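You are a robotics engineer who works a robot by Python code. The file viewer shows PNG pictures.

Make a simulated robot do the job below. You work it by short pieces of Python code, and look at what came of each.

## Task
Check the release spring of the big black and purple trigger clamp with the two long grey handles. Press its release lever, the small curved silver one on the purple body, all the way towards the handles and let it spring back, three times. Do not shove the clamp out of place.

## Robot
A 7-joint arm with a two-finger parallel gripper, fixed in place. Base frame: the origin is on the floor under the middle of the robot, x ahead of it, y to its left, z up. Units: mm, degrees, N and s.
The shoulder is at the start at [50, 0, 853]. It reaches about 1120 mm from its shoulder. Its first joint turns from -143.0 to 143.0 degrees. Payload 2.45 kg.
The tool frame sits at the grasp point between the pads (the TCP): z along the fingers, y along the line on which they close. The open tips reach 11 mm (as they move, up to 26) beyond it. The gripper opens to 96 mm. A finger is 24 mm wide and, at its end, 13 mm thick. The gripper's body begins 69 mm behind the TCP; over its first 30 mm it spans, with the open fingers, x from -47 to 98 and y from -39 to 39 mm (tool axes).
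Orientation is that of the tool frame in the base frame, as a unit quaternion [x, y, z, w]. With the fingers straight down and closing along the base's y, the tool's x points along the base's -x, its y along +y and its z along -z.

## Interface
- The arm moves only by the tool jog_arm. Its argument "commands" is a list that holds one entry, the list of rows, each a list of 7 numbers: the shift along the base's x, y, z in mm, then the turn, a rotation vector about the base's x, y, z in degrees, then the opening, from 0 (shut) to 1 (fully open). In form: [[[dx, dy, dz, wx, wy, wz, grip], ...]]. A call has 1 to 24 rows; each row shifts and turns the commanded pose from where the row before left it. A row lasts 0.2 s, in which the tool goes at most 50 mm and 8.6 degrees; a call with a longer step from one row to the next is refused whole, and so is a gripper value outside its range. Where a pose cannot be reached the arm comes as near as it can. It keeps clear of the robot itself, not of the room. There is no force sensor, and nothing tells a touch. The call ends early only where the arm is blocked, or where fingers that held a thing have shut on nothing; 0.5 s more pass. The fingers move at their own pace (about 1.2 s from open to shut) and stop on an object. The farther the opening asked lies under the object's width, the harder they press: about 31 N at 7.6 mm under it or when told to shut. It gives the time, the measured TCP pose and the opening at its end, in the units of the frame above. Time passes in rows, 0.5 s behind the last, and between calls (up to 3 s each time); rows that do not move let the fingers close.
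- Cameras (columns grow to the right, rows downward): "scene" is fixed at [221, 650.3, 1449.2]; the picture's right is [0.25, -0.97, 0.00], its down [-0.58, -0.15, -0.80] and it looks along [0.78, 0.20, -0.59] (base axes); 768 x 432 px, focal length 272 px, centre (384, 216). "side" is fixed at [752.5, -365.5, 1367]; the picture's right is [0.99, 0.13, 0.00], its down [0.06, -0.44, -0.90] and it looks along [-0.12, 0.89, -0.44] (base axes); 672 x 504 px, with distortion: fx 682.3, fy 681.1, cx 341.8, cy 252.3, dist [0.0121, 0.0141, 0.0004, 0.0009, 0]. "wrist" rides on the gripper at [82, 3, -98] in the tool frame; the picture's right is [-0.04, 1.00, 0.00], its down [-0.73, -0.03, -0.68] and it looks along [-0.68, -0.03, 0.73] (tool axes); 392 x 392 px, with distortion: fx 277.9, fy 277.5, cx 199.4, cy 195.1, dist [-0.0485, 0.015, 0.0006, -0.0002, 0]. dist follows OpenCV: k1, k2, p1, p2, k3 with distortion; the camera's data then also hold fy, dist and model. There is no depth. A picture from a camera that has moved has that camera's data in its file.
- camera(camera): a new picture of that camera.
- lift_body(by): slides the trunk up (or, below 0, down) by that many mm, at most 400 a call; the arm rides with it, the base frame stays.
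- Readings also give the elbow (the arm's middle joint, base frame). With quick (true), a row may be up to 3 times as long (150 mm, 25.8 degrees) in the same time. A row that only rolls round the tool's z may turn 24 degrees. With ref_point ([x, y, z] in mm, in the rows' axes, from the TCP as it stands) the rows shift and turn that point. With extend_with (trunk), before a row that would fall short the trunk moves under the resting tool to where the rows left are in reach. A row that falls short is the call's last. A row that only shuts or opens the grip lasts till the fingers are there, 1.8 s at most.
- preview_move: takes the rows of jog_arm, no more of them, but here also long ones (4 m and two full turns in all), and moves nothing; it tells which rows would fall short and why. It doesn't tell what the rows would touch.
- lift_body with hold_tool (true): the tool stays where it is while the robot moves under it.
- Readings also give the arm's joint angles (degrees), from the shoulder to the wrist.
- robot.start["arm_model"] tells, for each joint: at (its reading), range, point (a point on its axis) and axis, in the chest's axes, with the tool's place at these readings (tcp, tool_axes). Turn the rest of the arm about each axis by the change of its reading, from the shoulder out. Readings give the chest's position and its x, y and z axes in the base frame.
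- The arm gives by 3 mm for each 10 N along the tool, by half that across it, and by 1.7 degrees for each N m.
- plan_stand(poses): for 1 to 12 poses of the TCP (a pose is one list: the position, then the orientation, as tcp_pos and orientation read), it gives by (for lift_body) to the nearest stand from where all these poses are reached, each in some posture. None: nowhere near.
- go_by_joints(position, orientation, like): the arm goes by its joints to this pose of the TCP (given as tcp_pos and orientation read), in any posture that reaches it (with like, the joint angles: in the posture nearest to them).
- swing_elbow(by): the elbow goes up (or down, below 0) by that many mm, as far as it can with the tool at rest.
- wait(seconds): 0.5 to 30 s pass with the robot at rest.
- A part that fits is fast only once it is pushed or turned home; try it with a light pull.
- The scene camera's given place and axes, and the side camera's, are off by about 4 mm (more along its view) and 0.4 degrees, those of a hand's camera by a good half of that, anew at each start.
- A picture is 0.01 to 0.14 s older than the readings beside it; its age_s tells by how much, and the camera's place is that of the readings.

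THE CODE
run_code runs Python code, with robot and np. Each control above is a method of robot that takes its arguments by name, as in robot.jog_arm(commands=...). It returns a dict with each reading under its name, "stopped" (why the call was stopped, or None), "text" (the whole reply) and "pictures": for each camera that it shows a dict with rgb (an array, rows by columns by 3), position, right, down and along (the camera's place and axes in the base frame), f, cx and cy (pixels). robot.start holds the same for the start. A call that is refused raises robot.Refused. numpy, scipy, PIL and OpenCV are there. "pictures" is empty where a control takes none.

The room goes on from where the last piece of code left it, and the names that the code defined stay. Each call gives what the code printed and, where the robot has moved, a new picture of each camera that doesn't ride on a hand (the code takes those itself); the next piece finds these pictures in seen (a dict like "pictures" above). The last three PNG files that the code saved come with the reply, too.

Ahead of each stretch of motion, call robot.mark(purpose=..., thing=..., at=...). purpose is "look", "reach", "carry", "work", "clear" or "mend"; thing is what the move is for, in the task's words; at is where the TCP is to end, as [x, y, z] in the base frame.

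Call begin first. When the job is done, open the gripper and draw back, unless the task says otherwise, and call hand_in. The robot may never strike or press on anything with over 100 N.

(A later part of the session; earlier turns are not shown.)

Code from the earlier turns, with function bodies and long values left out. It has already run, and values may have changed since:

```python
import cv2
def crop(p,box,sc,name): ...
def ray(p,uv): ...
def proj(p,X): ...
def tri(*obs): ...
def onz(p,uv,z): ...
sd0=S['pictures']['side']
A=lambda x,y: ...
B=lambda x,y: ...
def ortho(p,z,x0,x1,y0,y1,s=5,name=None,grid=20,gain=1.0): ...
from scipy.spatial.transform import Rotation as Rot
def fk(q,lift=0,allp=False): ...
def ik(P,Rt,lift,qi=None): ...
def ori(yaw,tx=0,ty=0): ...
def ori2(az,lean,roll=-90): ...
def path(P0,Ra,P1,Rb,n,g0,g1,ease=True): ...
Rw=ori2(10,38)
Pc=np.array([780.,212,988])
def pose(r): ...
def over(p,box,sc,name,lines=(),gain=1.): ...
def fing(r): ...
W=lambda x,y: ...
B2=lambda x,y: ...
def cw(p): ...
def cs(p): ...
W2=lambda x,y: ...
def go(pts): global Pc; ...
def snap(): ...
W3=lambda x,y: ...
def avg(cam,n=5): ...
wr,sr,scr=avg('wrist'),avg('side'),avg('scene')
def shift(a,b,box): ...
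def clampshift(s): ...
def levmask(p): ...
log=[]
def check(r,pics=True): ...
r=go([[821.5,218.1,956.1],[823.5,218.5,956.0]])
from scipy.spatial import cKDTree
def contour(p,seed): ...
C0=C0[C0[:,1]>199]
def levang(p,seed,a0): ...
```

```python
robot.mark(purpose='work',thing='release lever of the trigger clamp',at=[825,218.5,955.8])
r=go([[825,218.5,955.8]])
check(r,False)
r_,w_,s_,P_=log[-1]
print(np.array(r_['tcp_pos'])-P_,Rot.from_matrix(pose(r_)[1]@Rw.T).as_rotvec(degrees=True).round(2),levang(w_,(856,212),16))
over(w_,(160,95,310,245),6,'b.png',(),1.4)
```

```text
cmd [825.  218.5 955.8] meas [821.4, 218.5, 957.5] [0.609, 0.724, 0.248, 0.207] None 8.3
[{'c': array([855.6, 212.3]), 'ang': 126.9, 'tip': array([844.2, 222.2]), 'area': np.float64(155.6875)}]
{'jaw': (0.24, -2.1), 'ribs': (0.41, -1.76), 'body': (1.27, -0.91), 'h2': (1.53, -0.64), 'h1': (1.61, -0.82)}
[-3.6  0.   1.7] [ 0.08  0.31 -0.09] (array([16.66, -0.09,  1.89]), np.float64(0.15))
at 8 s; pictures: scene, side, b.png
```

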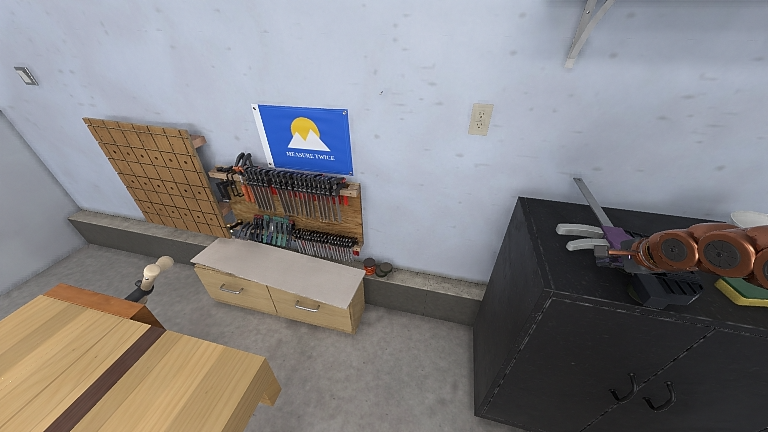

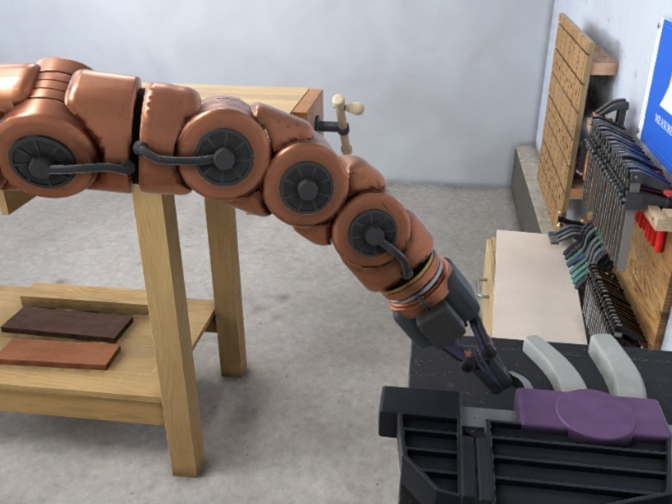

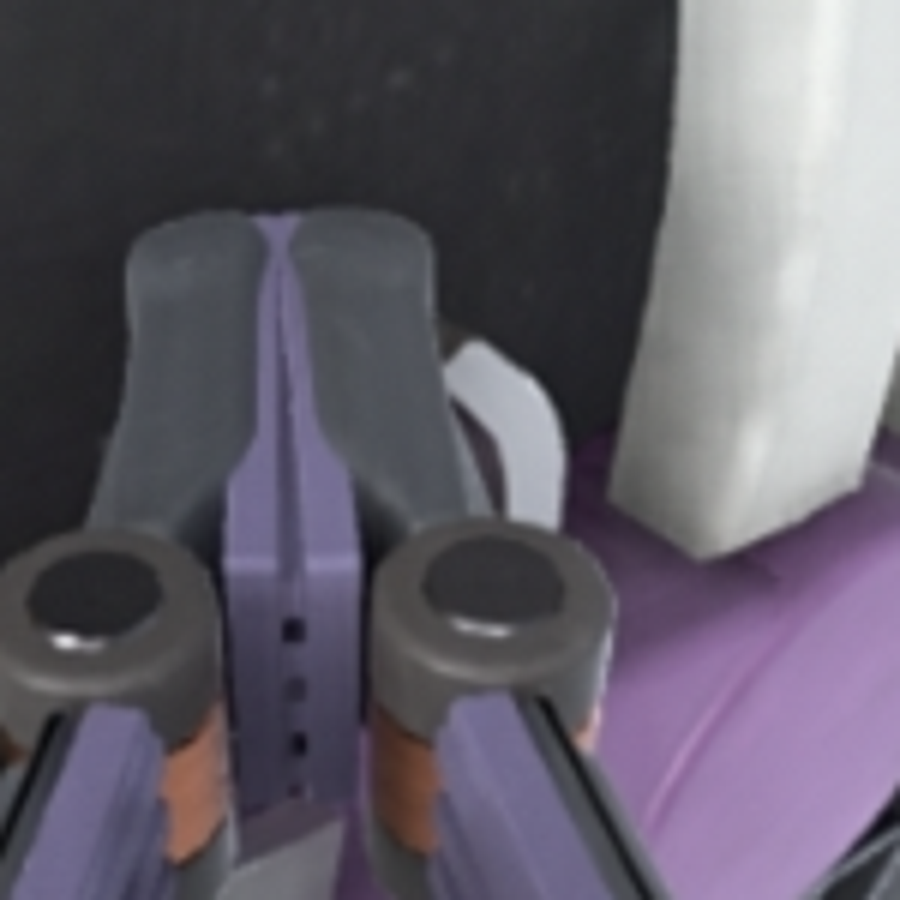

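```python
robot.mark(purpose='work',thing='release lever of the trigger clamp',at=[804.5,211,956.3])
r=go([[819,217,956],[811,213.5,956.3],[804.5,211,956.3]])
check(r,True)
r_,w_,s_,P_=log[-1]
print(np.array(r_['tcp_pos'])-P_,levang(w_,(849,208),0))
```

```text
cmd [804.5 211.  956.3] meas [804.3, 209.8, 958.0] [0.608, 0.723, 0.25, 0.209] None 10.0
[{'c': array([851.9, 204.2]), 'ang': 130.5, 'tip': array([834.5, 215.6]), 'area': np.float64(249.625)}]
{'jaw': (0.23, -2.37), 'ribs': (0.51, -1.92), 'body': (1.53, -1.0), 'h2': (1.82, -0.73), 'h1': (1.61, -1.16)}
[-0.2 -1.2  1.7] (array([1.06, 1.7 , 1.34]), np.float64(0.12))
at 10 s; pictures: scene, side, a.png, b.png, c.png
```

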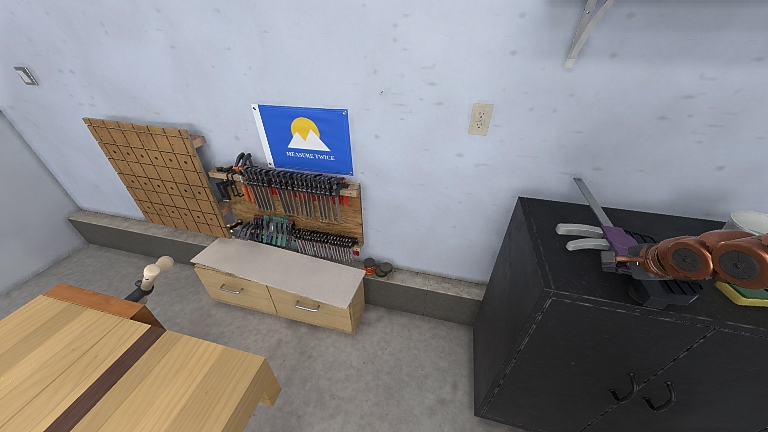

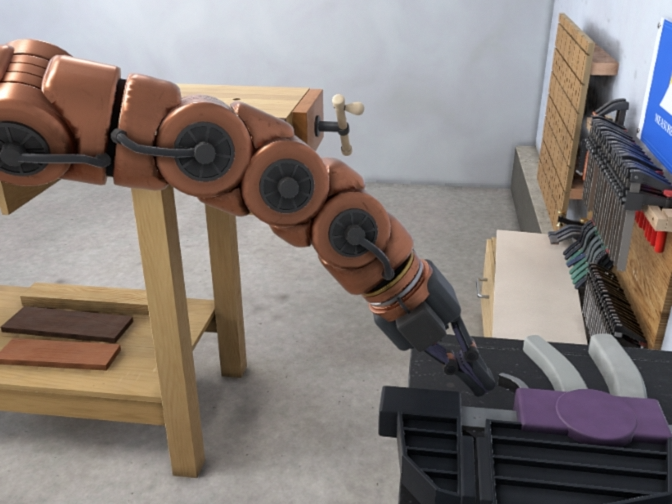

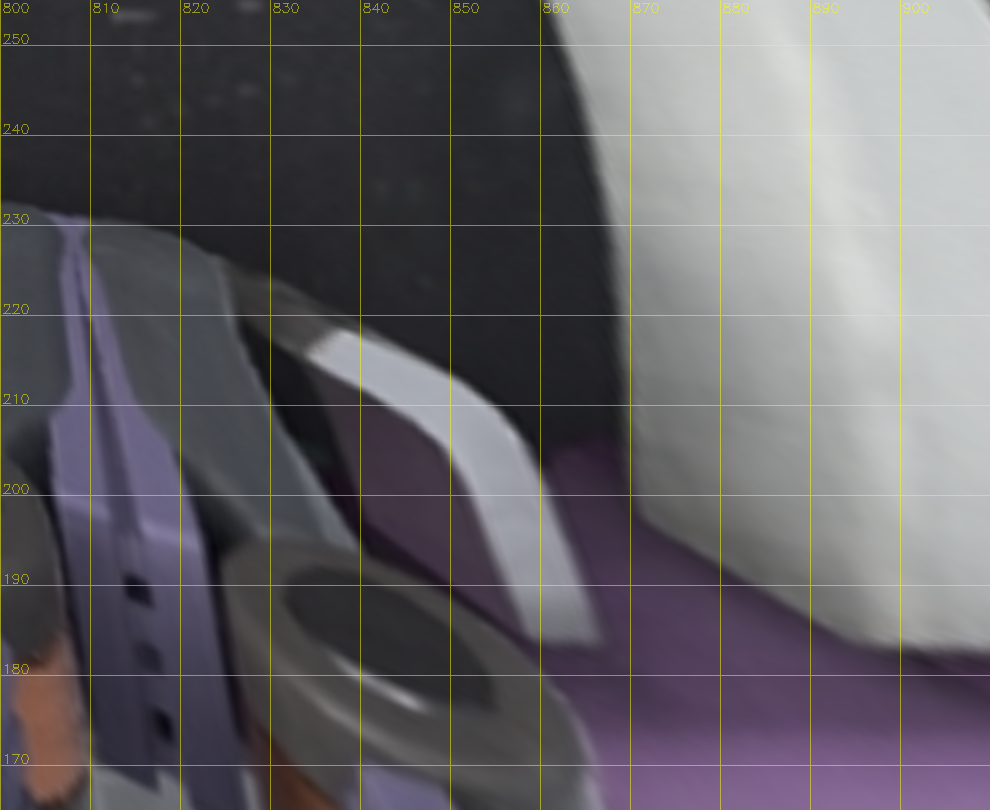

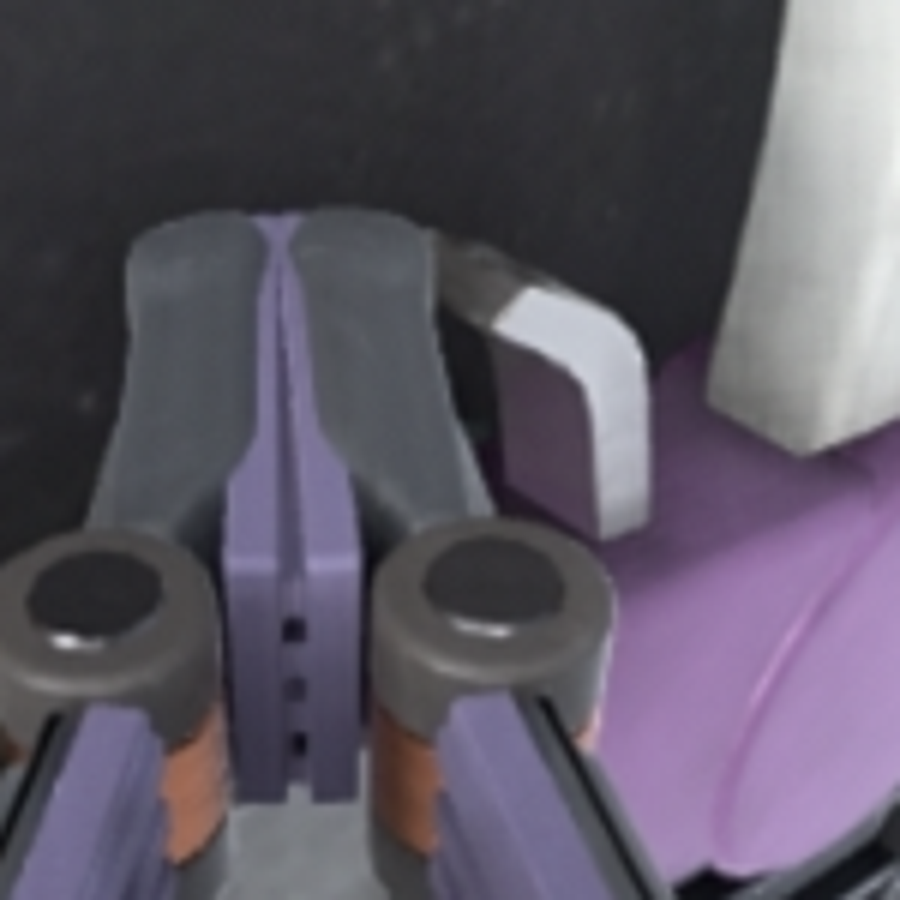

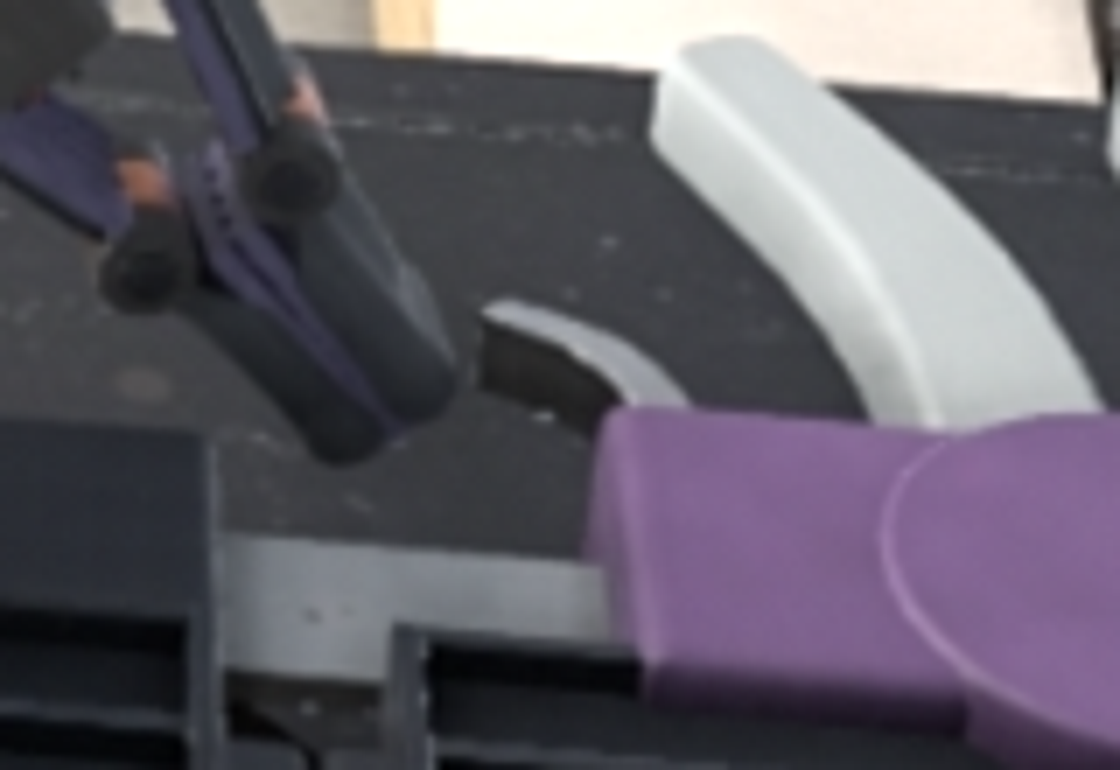

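```python
def report(seed,a0):
    r_,w_,s_,P_=log[-1]
    print((np.array(r_['tcp_pos'])-P_).round(1),Rot.from_matrix(pose(r_)[1]@Rw.T).as_rotvec(degrees=True).round(2),levang(w_,seed,a0))
    over(w_,(160,95,310,245),6,'b.png',(),1.4)
robot.mark(purpose='work',thing='release lever of the trigger clamp',at=[825,219,955.3])
r=go([[810,212.8,955.8],[814.5,215.4,955.6],[819,217.4,955.4],[822.5,218.5,955.3],[825,219,955.3]])
check(r,False);report((857,213),16)
```

```text
cmd [825.  219.  955.3] meas [820.6, 218.8, 956.0] [0.608, 0.725, 0.248, 0.209] None 11.4
[{'c': array([855.4, 212.9]), 'ang': 126.8, 'tip': array([842.8, 223.4]), 'area': np.float64(166.890625)}]
{'jaw': (0.31, -2.5), 'ribs': (0.6, -2.26), 'body': (1.59, -1.18), 'h2': (1.92, -0.62), 'h1': (1.96, -0.9)}
[-4.4 -0.2  0.7] [-0.11  0.14  0.  ] (array([16.32, -0.26,  2.86]), np.float64(0.14))
at 11 s; pictures: scene, side, b.png
```

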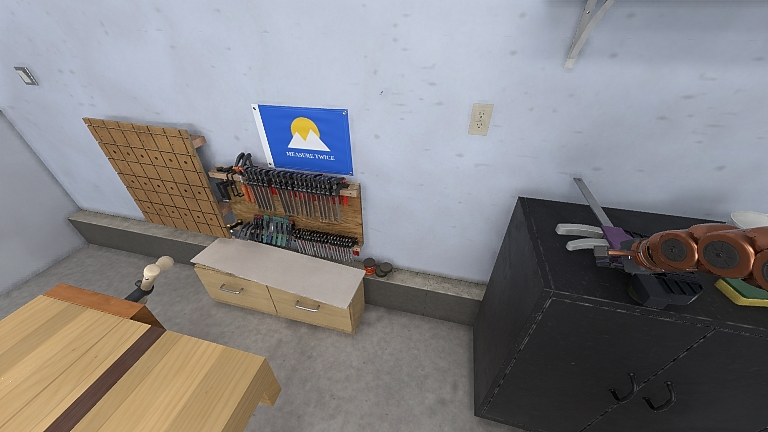

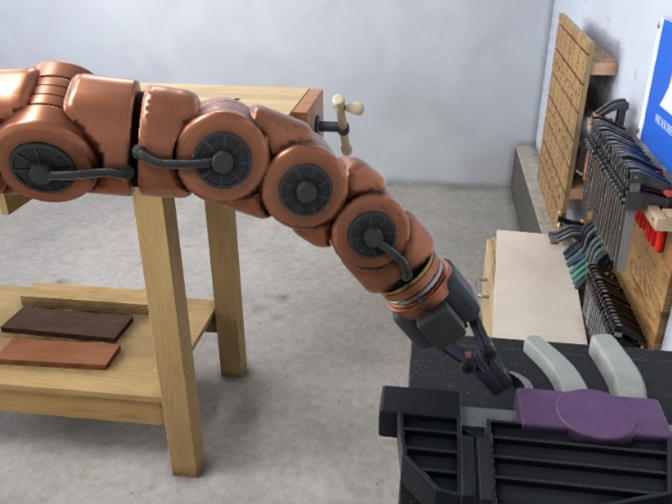

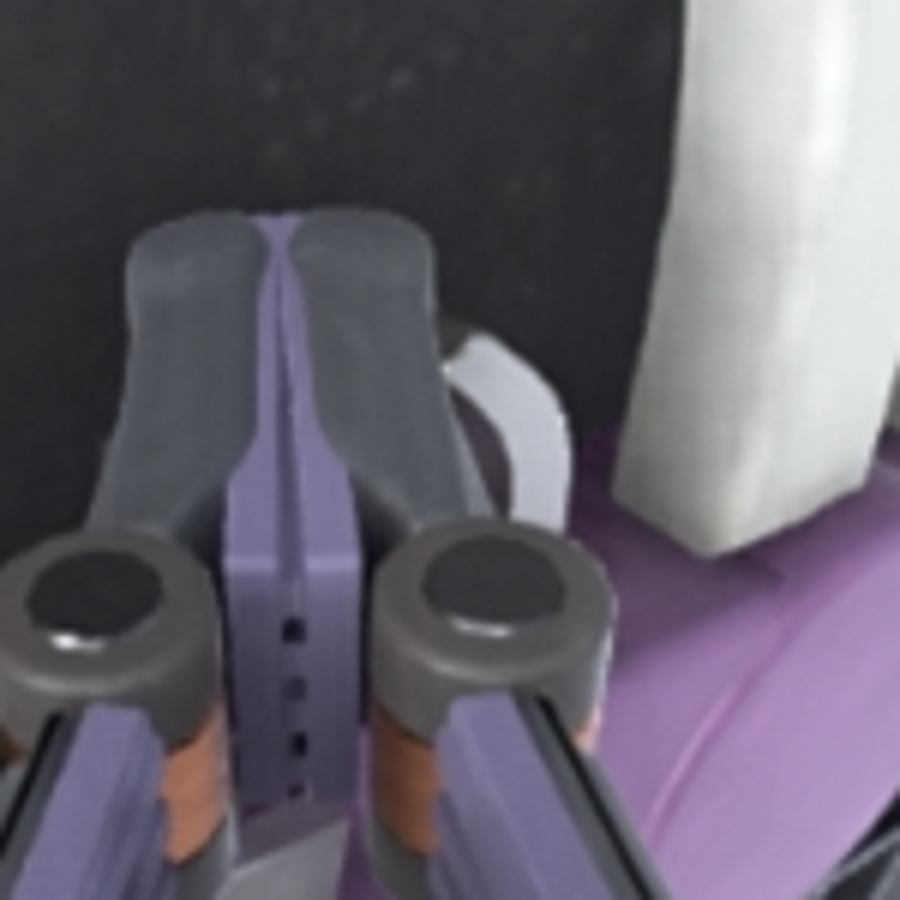

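```python
def eucl(a,b):
    # clamp's rigid motion in the top view
    oa=ortho(a,953,850,985,130,310,2,None,0).mean(2).astype(np.float32);ob=ortho(b,953,850,985,130,310,2,None,0).mean(2).astype(np.float32)
    return oa,ob
ref=log[3]
for i,(r_,w_,s_,P_) in enumerate(log):
    if i in (0,4): continue
    l=shift(ref[2],s_,(511,367,531,387));b=shift(ref[2],s_,(510,392,570,432));h=shift(ref[2],s_,(545,355,588,390));g=shift(ref[2],s_,(420,260,482,332))
    lw=shift(ref[1],w_,(238,148,258,176));hw=shift(ref[1],w_,(260,150,300,192))
    print(i,P_,'lever',l,'body',b,'h1',h,'gripper',g,'| wrist lever',lw,'h1',hw)
```

```text
1 [819.5 217.5 956.2] lever (-2.25, 0.66) body (-1.25, 0.74) h1 (-1.15, 0.61) gripper (-4.04, 0.73) | wrist lever (1.5, -0.68) h1 (1.55, -1.82)
2 [823.5 218.5 956. ] lever (-1.05, 0.14) body (-0.8, 0.42) h1 (-0.77, 0.25) gripper (-1.31, 0.22) | wrist lever (0.32, -0.13) h1 (0.28, -0.44)
3 [825.  218.5 955.8] lever (0.0, 0.0) body (0.0, 0.0) h1 (0.0, 0.0) gripper (0.0, 0.0) | wrist lever (0.0, 0.0) h1 (0.0, 0.0)
5 [825.  219.  955.3] lever (0.28, -0.2) body (0.46, -0.26) h1 (0.33, -0.06) gripper (0.08, 1.01) | wrist lever (0.96, -0.87) h1 (0.69, -0.35)
at 11 s; pictures: none, as the robot has not moved
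```

```python
robot.mark(purpose='work',thing='release lever of the trigger clamp',at=[804.5,211,955.8])
r=go([[819,217,955.4],[811,213.5,955.6],[804.5,211,955.8]])
check(r,False);report((851,209),1)
over(log[-1][1],(160,95,310,245),6,'a.png',(),1.4)
if abs(levang(log[-1][1],(851,209),1)[0][0])<2.5:
    robot.mark(purpose='work',thing='release lever of the trigger clamp',at=[825.8,219.2,955.3])
    r=go([[810,212.8,955.7],[815,215.5,955.5],[819.5,217.5,955.4],[823.2,218.6,955.3],[825.8,219.2,955.3]])
    check(r,False);report((857,213),16)
    s_=log[-1][2];print('lever',shift(ref[2],s_,(511,367,531,387)),'body',shift(ref[2],s_,(510,392,570,432)))
```

```text
cmd [804.5 211.  955.8] meas [805.3, 208.9, 956.3] [0.608, 0.723, 0.251, 0.209] None 12.5
[{'c': array([851.4, 205.6]), 'ang': 130.9, 'tip': array([833.8, 217.1]), 'area': np.float64(245.875)}]
{'jaw': (0.27, -2.72), 'ribs': (0.73, -2.25), 'body': (1.71, -1.23), 'h2': (2.12, -0.98), 'h1': (2.06, -1.13)}
[ 0.8 -2.1  0.5] [ 0.19 -0.11 -0.06] (array([0.99, 1.23, 2.66]), np.float64(0.07))
cmd [825.8 219.2 955.3] meas [822.6, 218.0, 954.0] [0.608, 0.725, 0.248, 0.207] None 13.7
[{'c': array([857.2, 212.5]), 'ang': 127.7, 'tip': array([845.4, 222. ]), 'area': np.float64(166.890625)}]
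{'jaw': (0.28, -2.77), 'ribs': (0.76, -2.31), 'body': (1.79, -1.24), 'h2': (2.25, -1.0), 'h1': (2.32, -1.11)}
[-3.2 -1.2 -1.3] [0.03 0.31 0.06] (array([16.05,  1.79,  2.29]), np.float64(0.15))
lever (0.38, -0.52) body (0.74, -0.37)
at 14 s; pictures: scene, side, a.png, b.png
```

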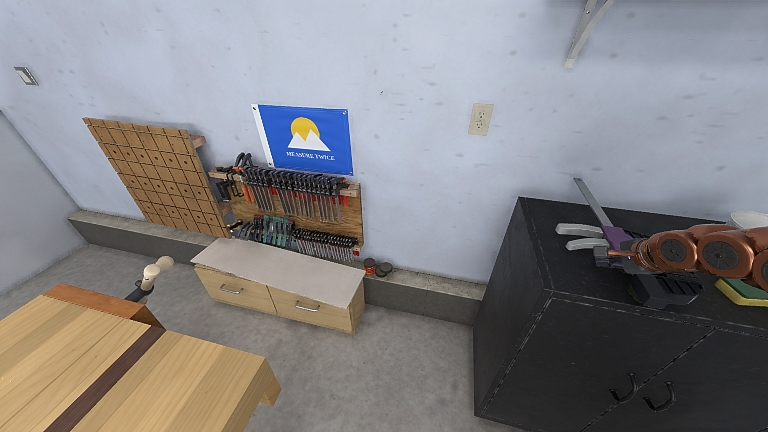

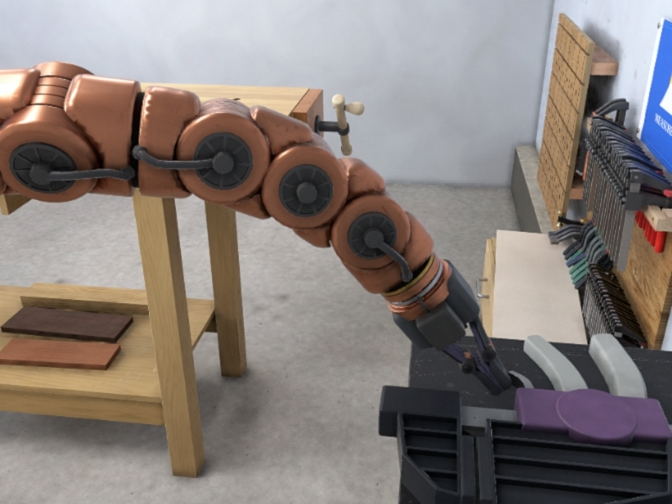

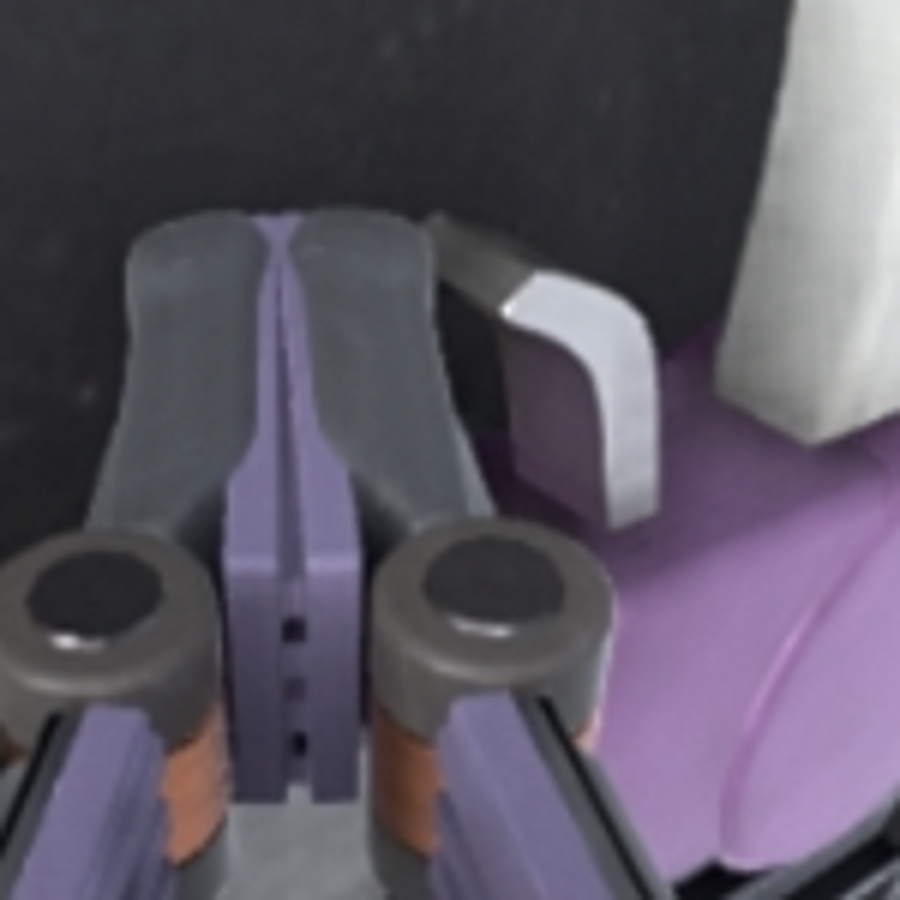

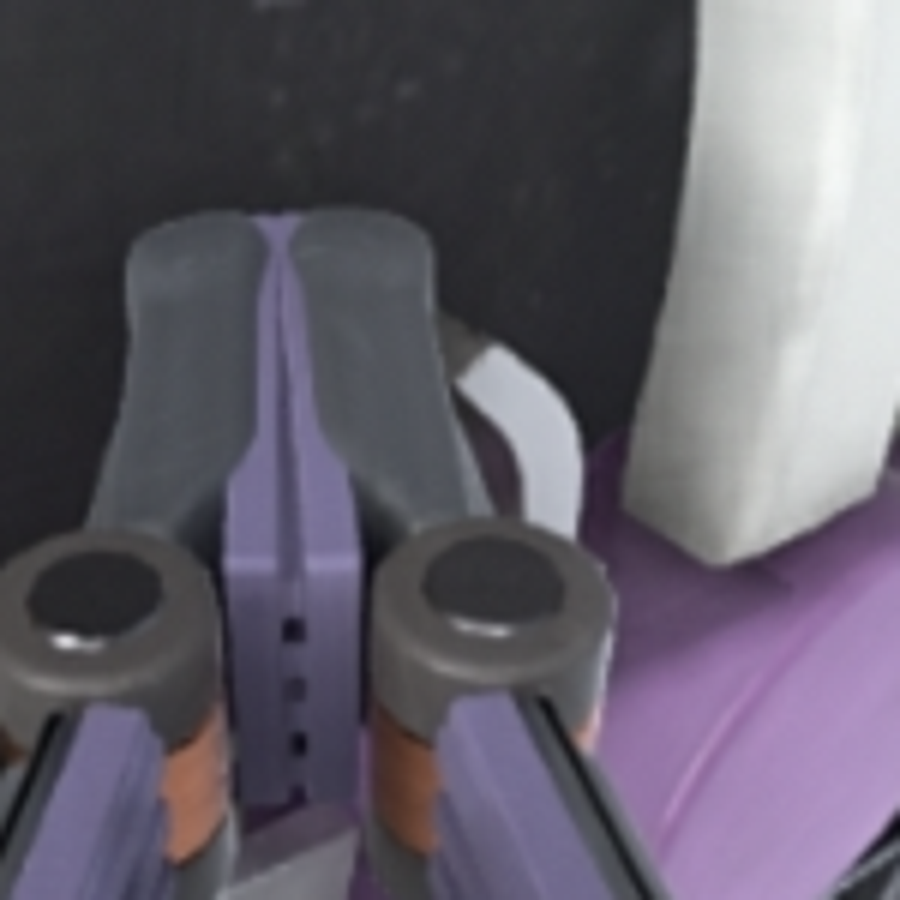

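```python
robot.mark(purpose='work',thing='release lever of the trigger clamp',at=[827.3,219.4,955.3])
r=go([[827.3,219.4,955.3]])
check(r,False);report((857.5,213),16)
s_=log[-1][2];print('lever',shift(ref[2],s_,(511,367,531,387)),'body',shift(ref[2],s_,(510,392,570,432)))
```

```text
cmd [827.3 219.4 955.3] meas [822.4, 218.7, 955.0] [0.609, 0.725, 0.248, 0.206] None 14.2
[{'c': array([856.1, 213.8]), 'ang': 128.3, 'tip': array([844.5, 223.2]), 'area': np.float64(162.4375)}]
{'jaw': (0.31, -2.83), 'ribs': (0.76, -2.4), 'body': (2.06, -1.26), 'h2': (2.49, -0.99), 'h1': (2.62, -1.1)}
[-4.9 -0.7 -0.3] [0.12 0.42 0.01] (array([16.14,  0.79,  3.38]), np.float64(0.11))
lever (0.92, -0.35) body (0.76, -0.49)
at 14 s; pictures: scene, side, b.png
```

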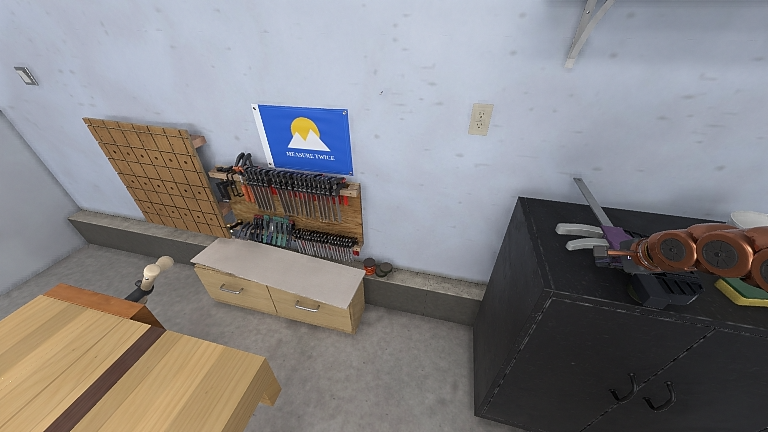

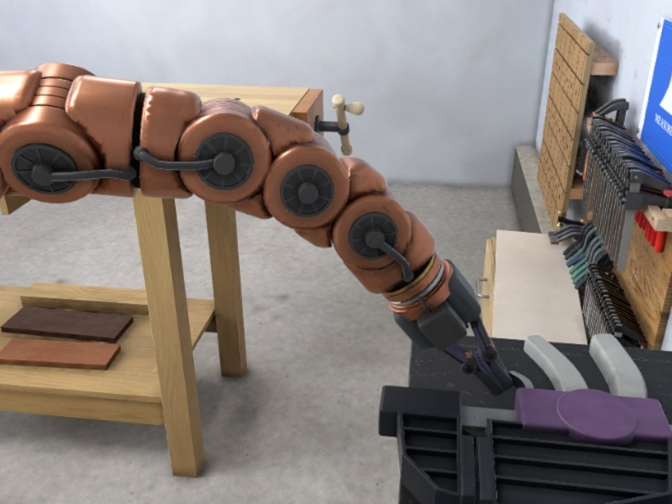

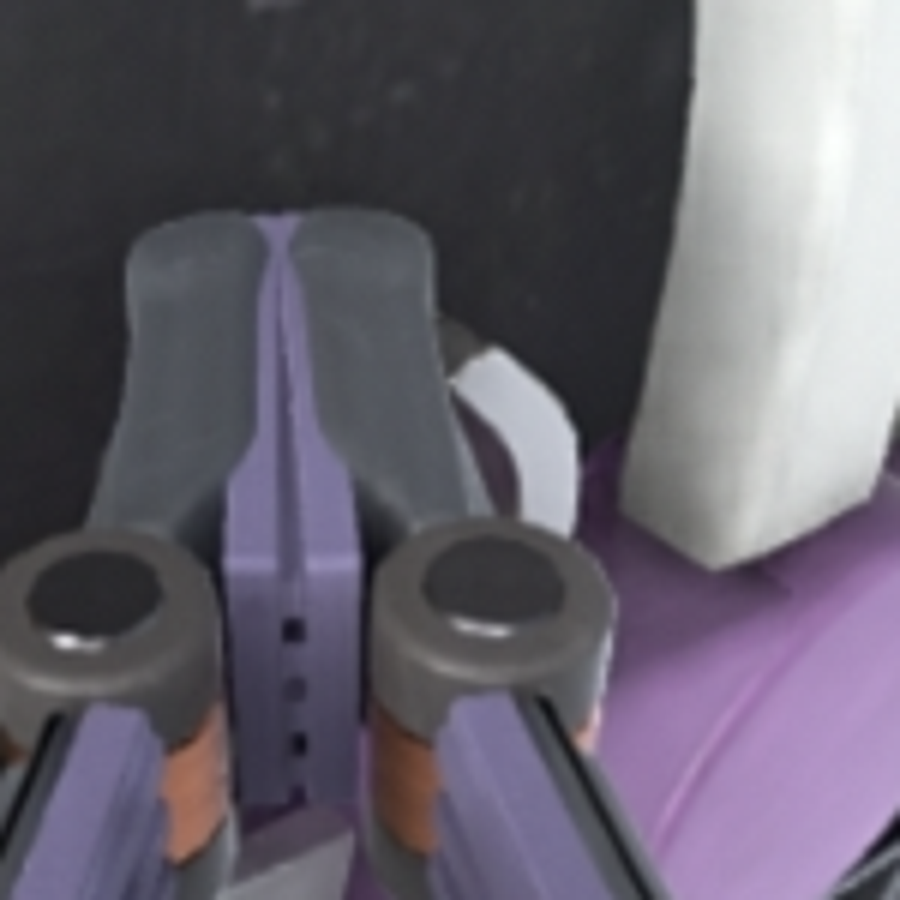

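```python
pts=[([820,217.3,955.4],0),([811,213.5,955.8],0),([801,211.5,959],0),([788,212,976],0),([770,214,1003],.2),([750,216,1031],.5),([733,218,1054],.8),([723,219,1067],1),([720,220,1070],1)]
rows=[];p=Pc.copy()
for q,g in pts:
    q=np.array(q,float);rows.append(list(map(float,np.r_[q-p,0,0,0,g])));p=q
pv=robot.preview_move(commands=[rows])['text'];print(pv)
if pv.startswith('every'):
    robot.mark(purpose='clear',thing='release lever of the trigger clamp',at=p.tolist())
    r=robot.jog_arm(commands=[rows]);Pc=p;print(r['text'])
    s=avg('side',3);print(clampshift(s),'lever',shift(sr,s,(494,370,526,388)))
    over(s,(372,304,672,504),4,'a.png',(),1.2);over(sd0,(372,304,672,504),4,'b.png',(),1.2)
    over(avg('wrist',2),(0,0,392,392),2,'c.png',(),1.2)
```

```text
every row is in reach
time_s: 16.5
tcp_pos: [719.2, 217.7, 1071.2]
orientation: [0.61, 0.722, 0.25, 0.209]
opening: 95.7
joint angles: [-36.4, 9.8, 11.8, 16.8, -35.5, 15.3, 114.6]
elbow: [360.4, 93.0, 1325.0]
joints allow a turn about the tool's z of: [60.0, -280.0]
trunk travel left (down, up): [-513.0, 127.0]
chest position: [1.0, 1.2, 934.9]
chest axes: [[1.0, 0.0, 0.0], [0.0, 1.0, -0.0002], [0.0, 0.0002, 1.0]]
{'jaw': (0.28, -2.83), 'ribs': (0.74, -2.37), 'body': (2.33, -1.24), 'h2': (2.57, -1.24), 'h1': (2.68, -1.12)} lever (2.18, -1.09)
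at 16 s; pictures: scene, side, a.png, b.png, c.png
```

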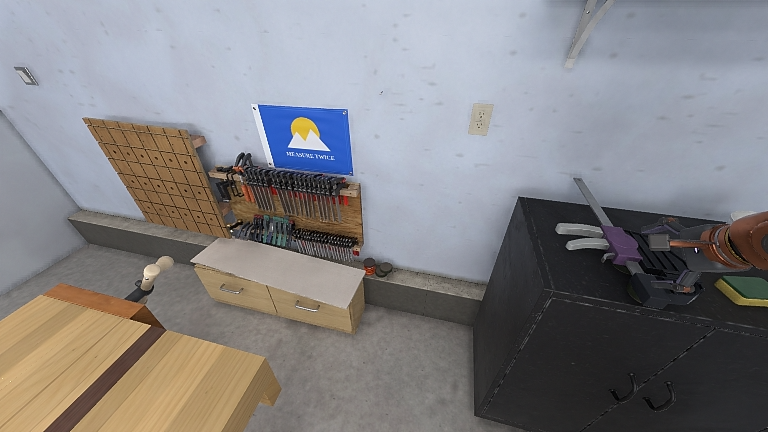

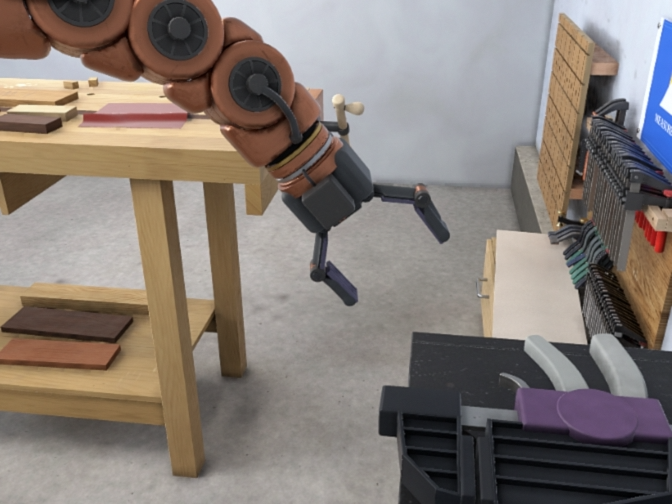

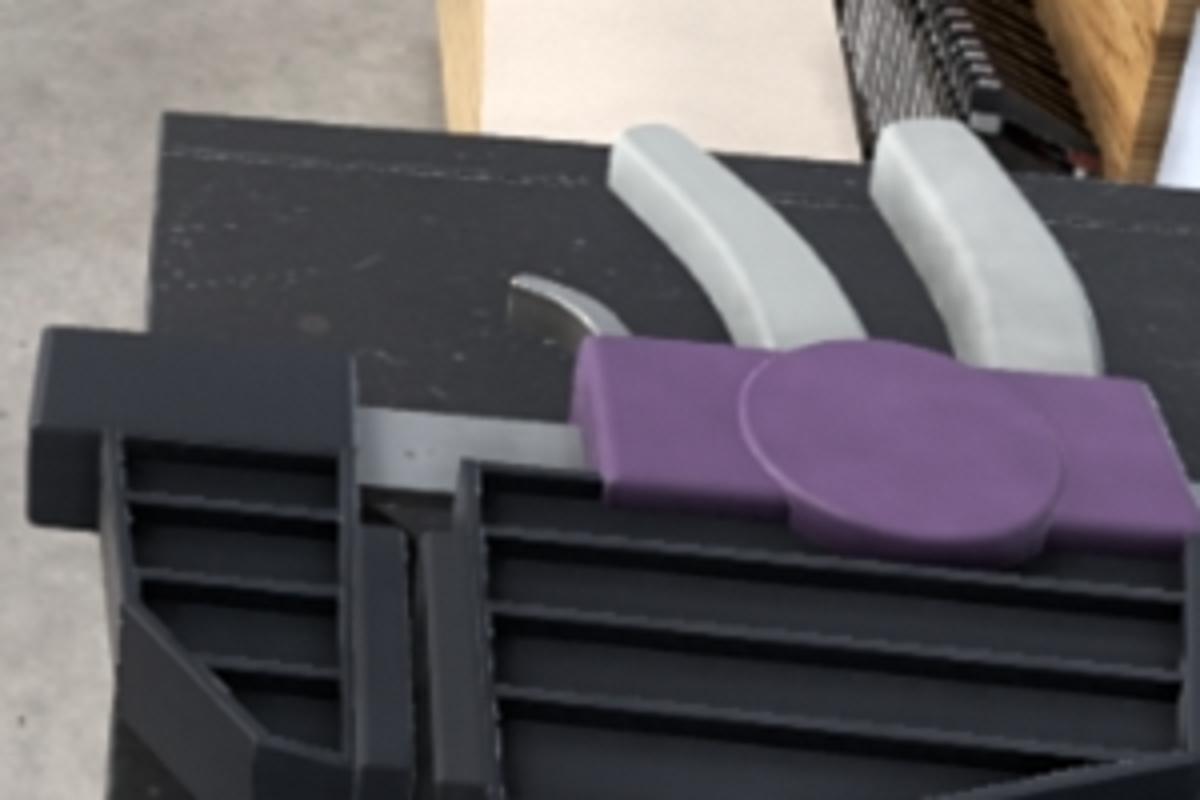

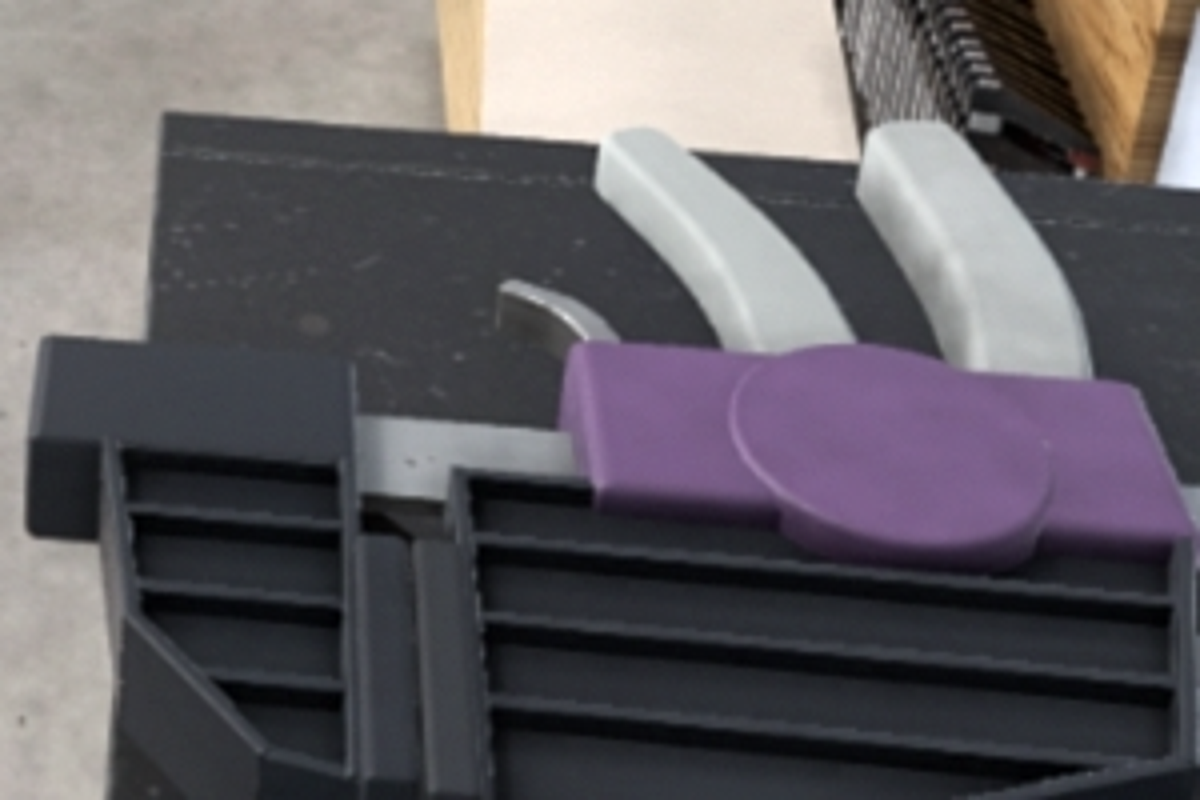

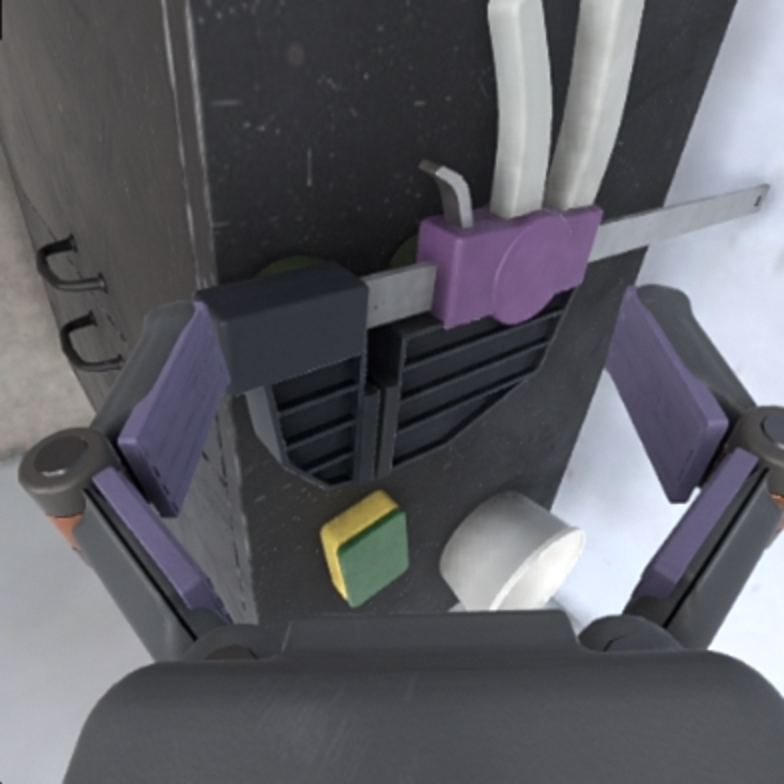

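Request:
hand_in()

```text
Handed in.
```

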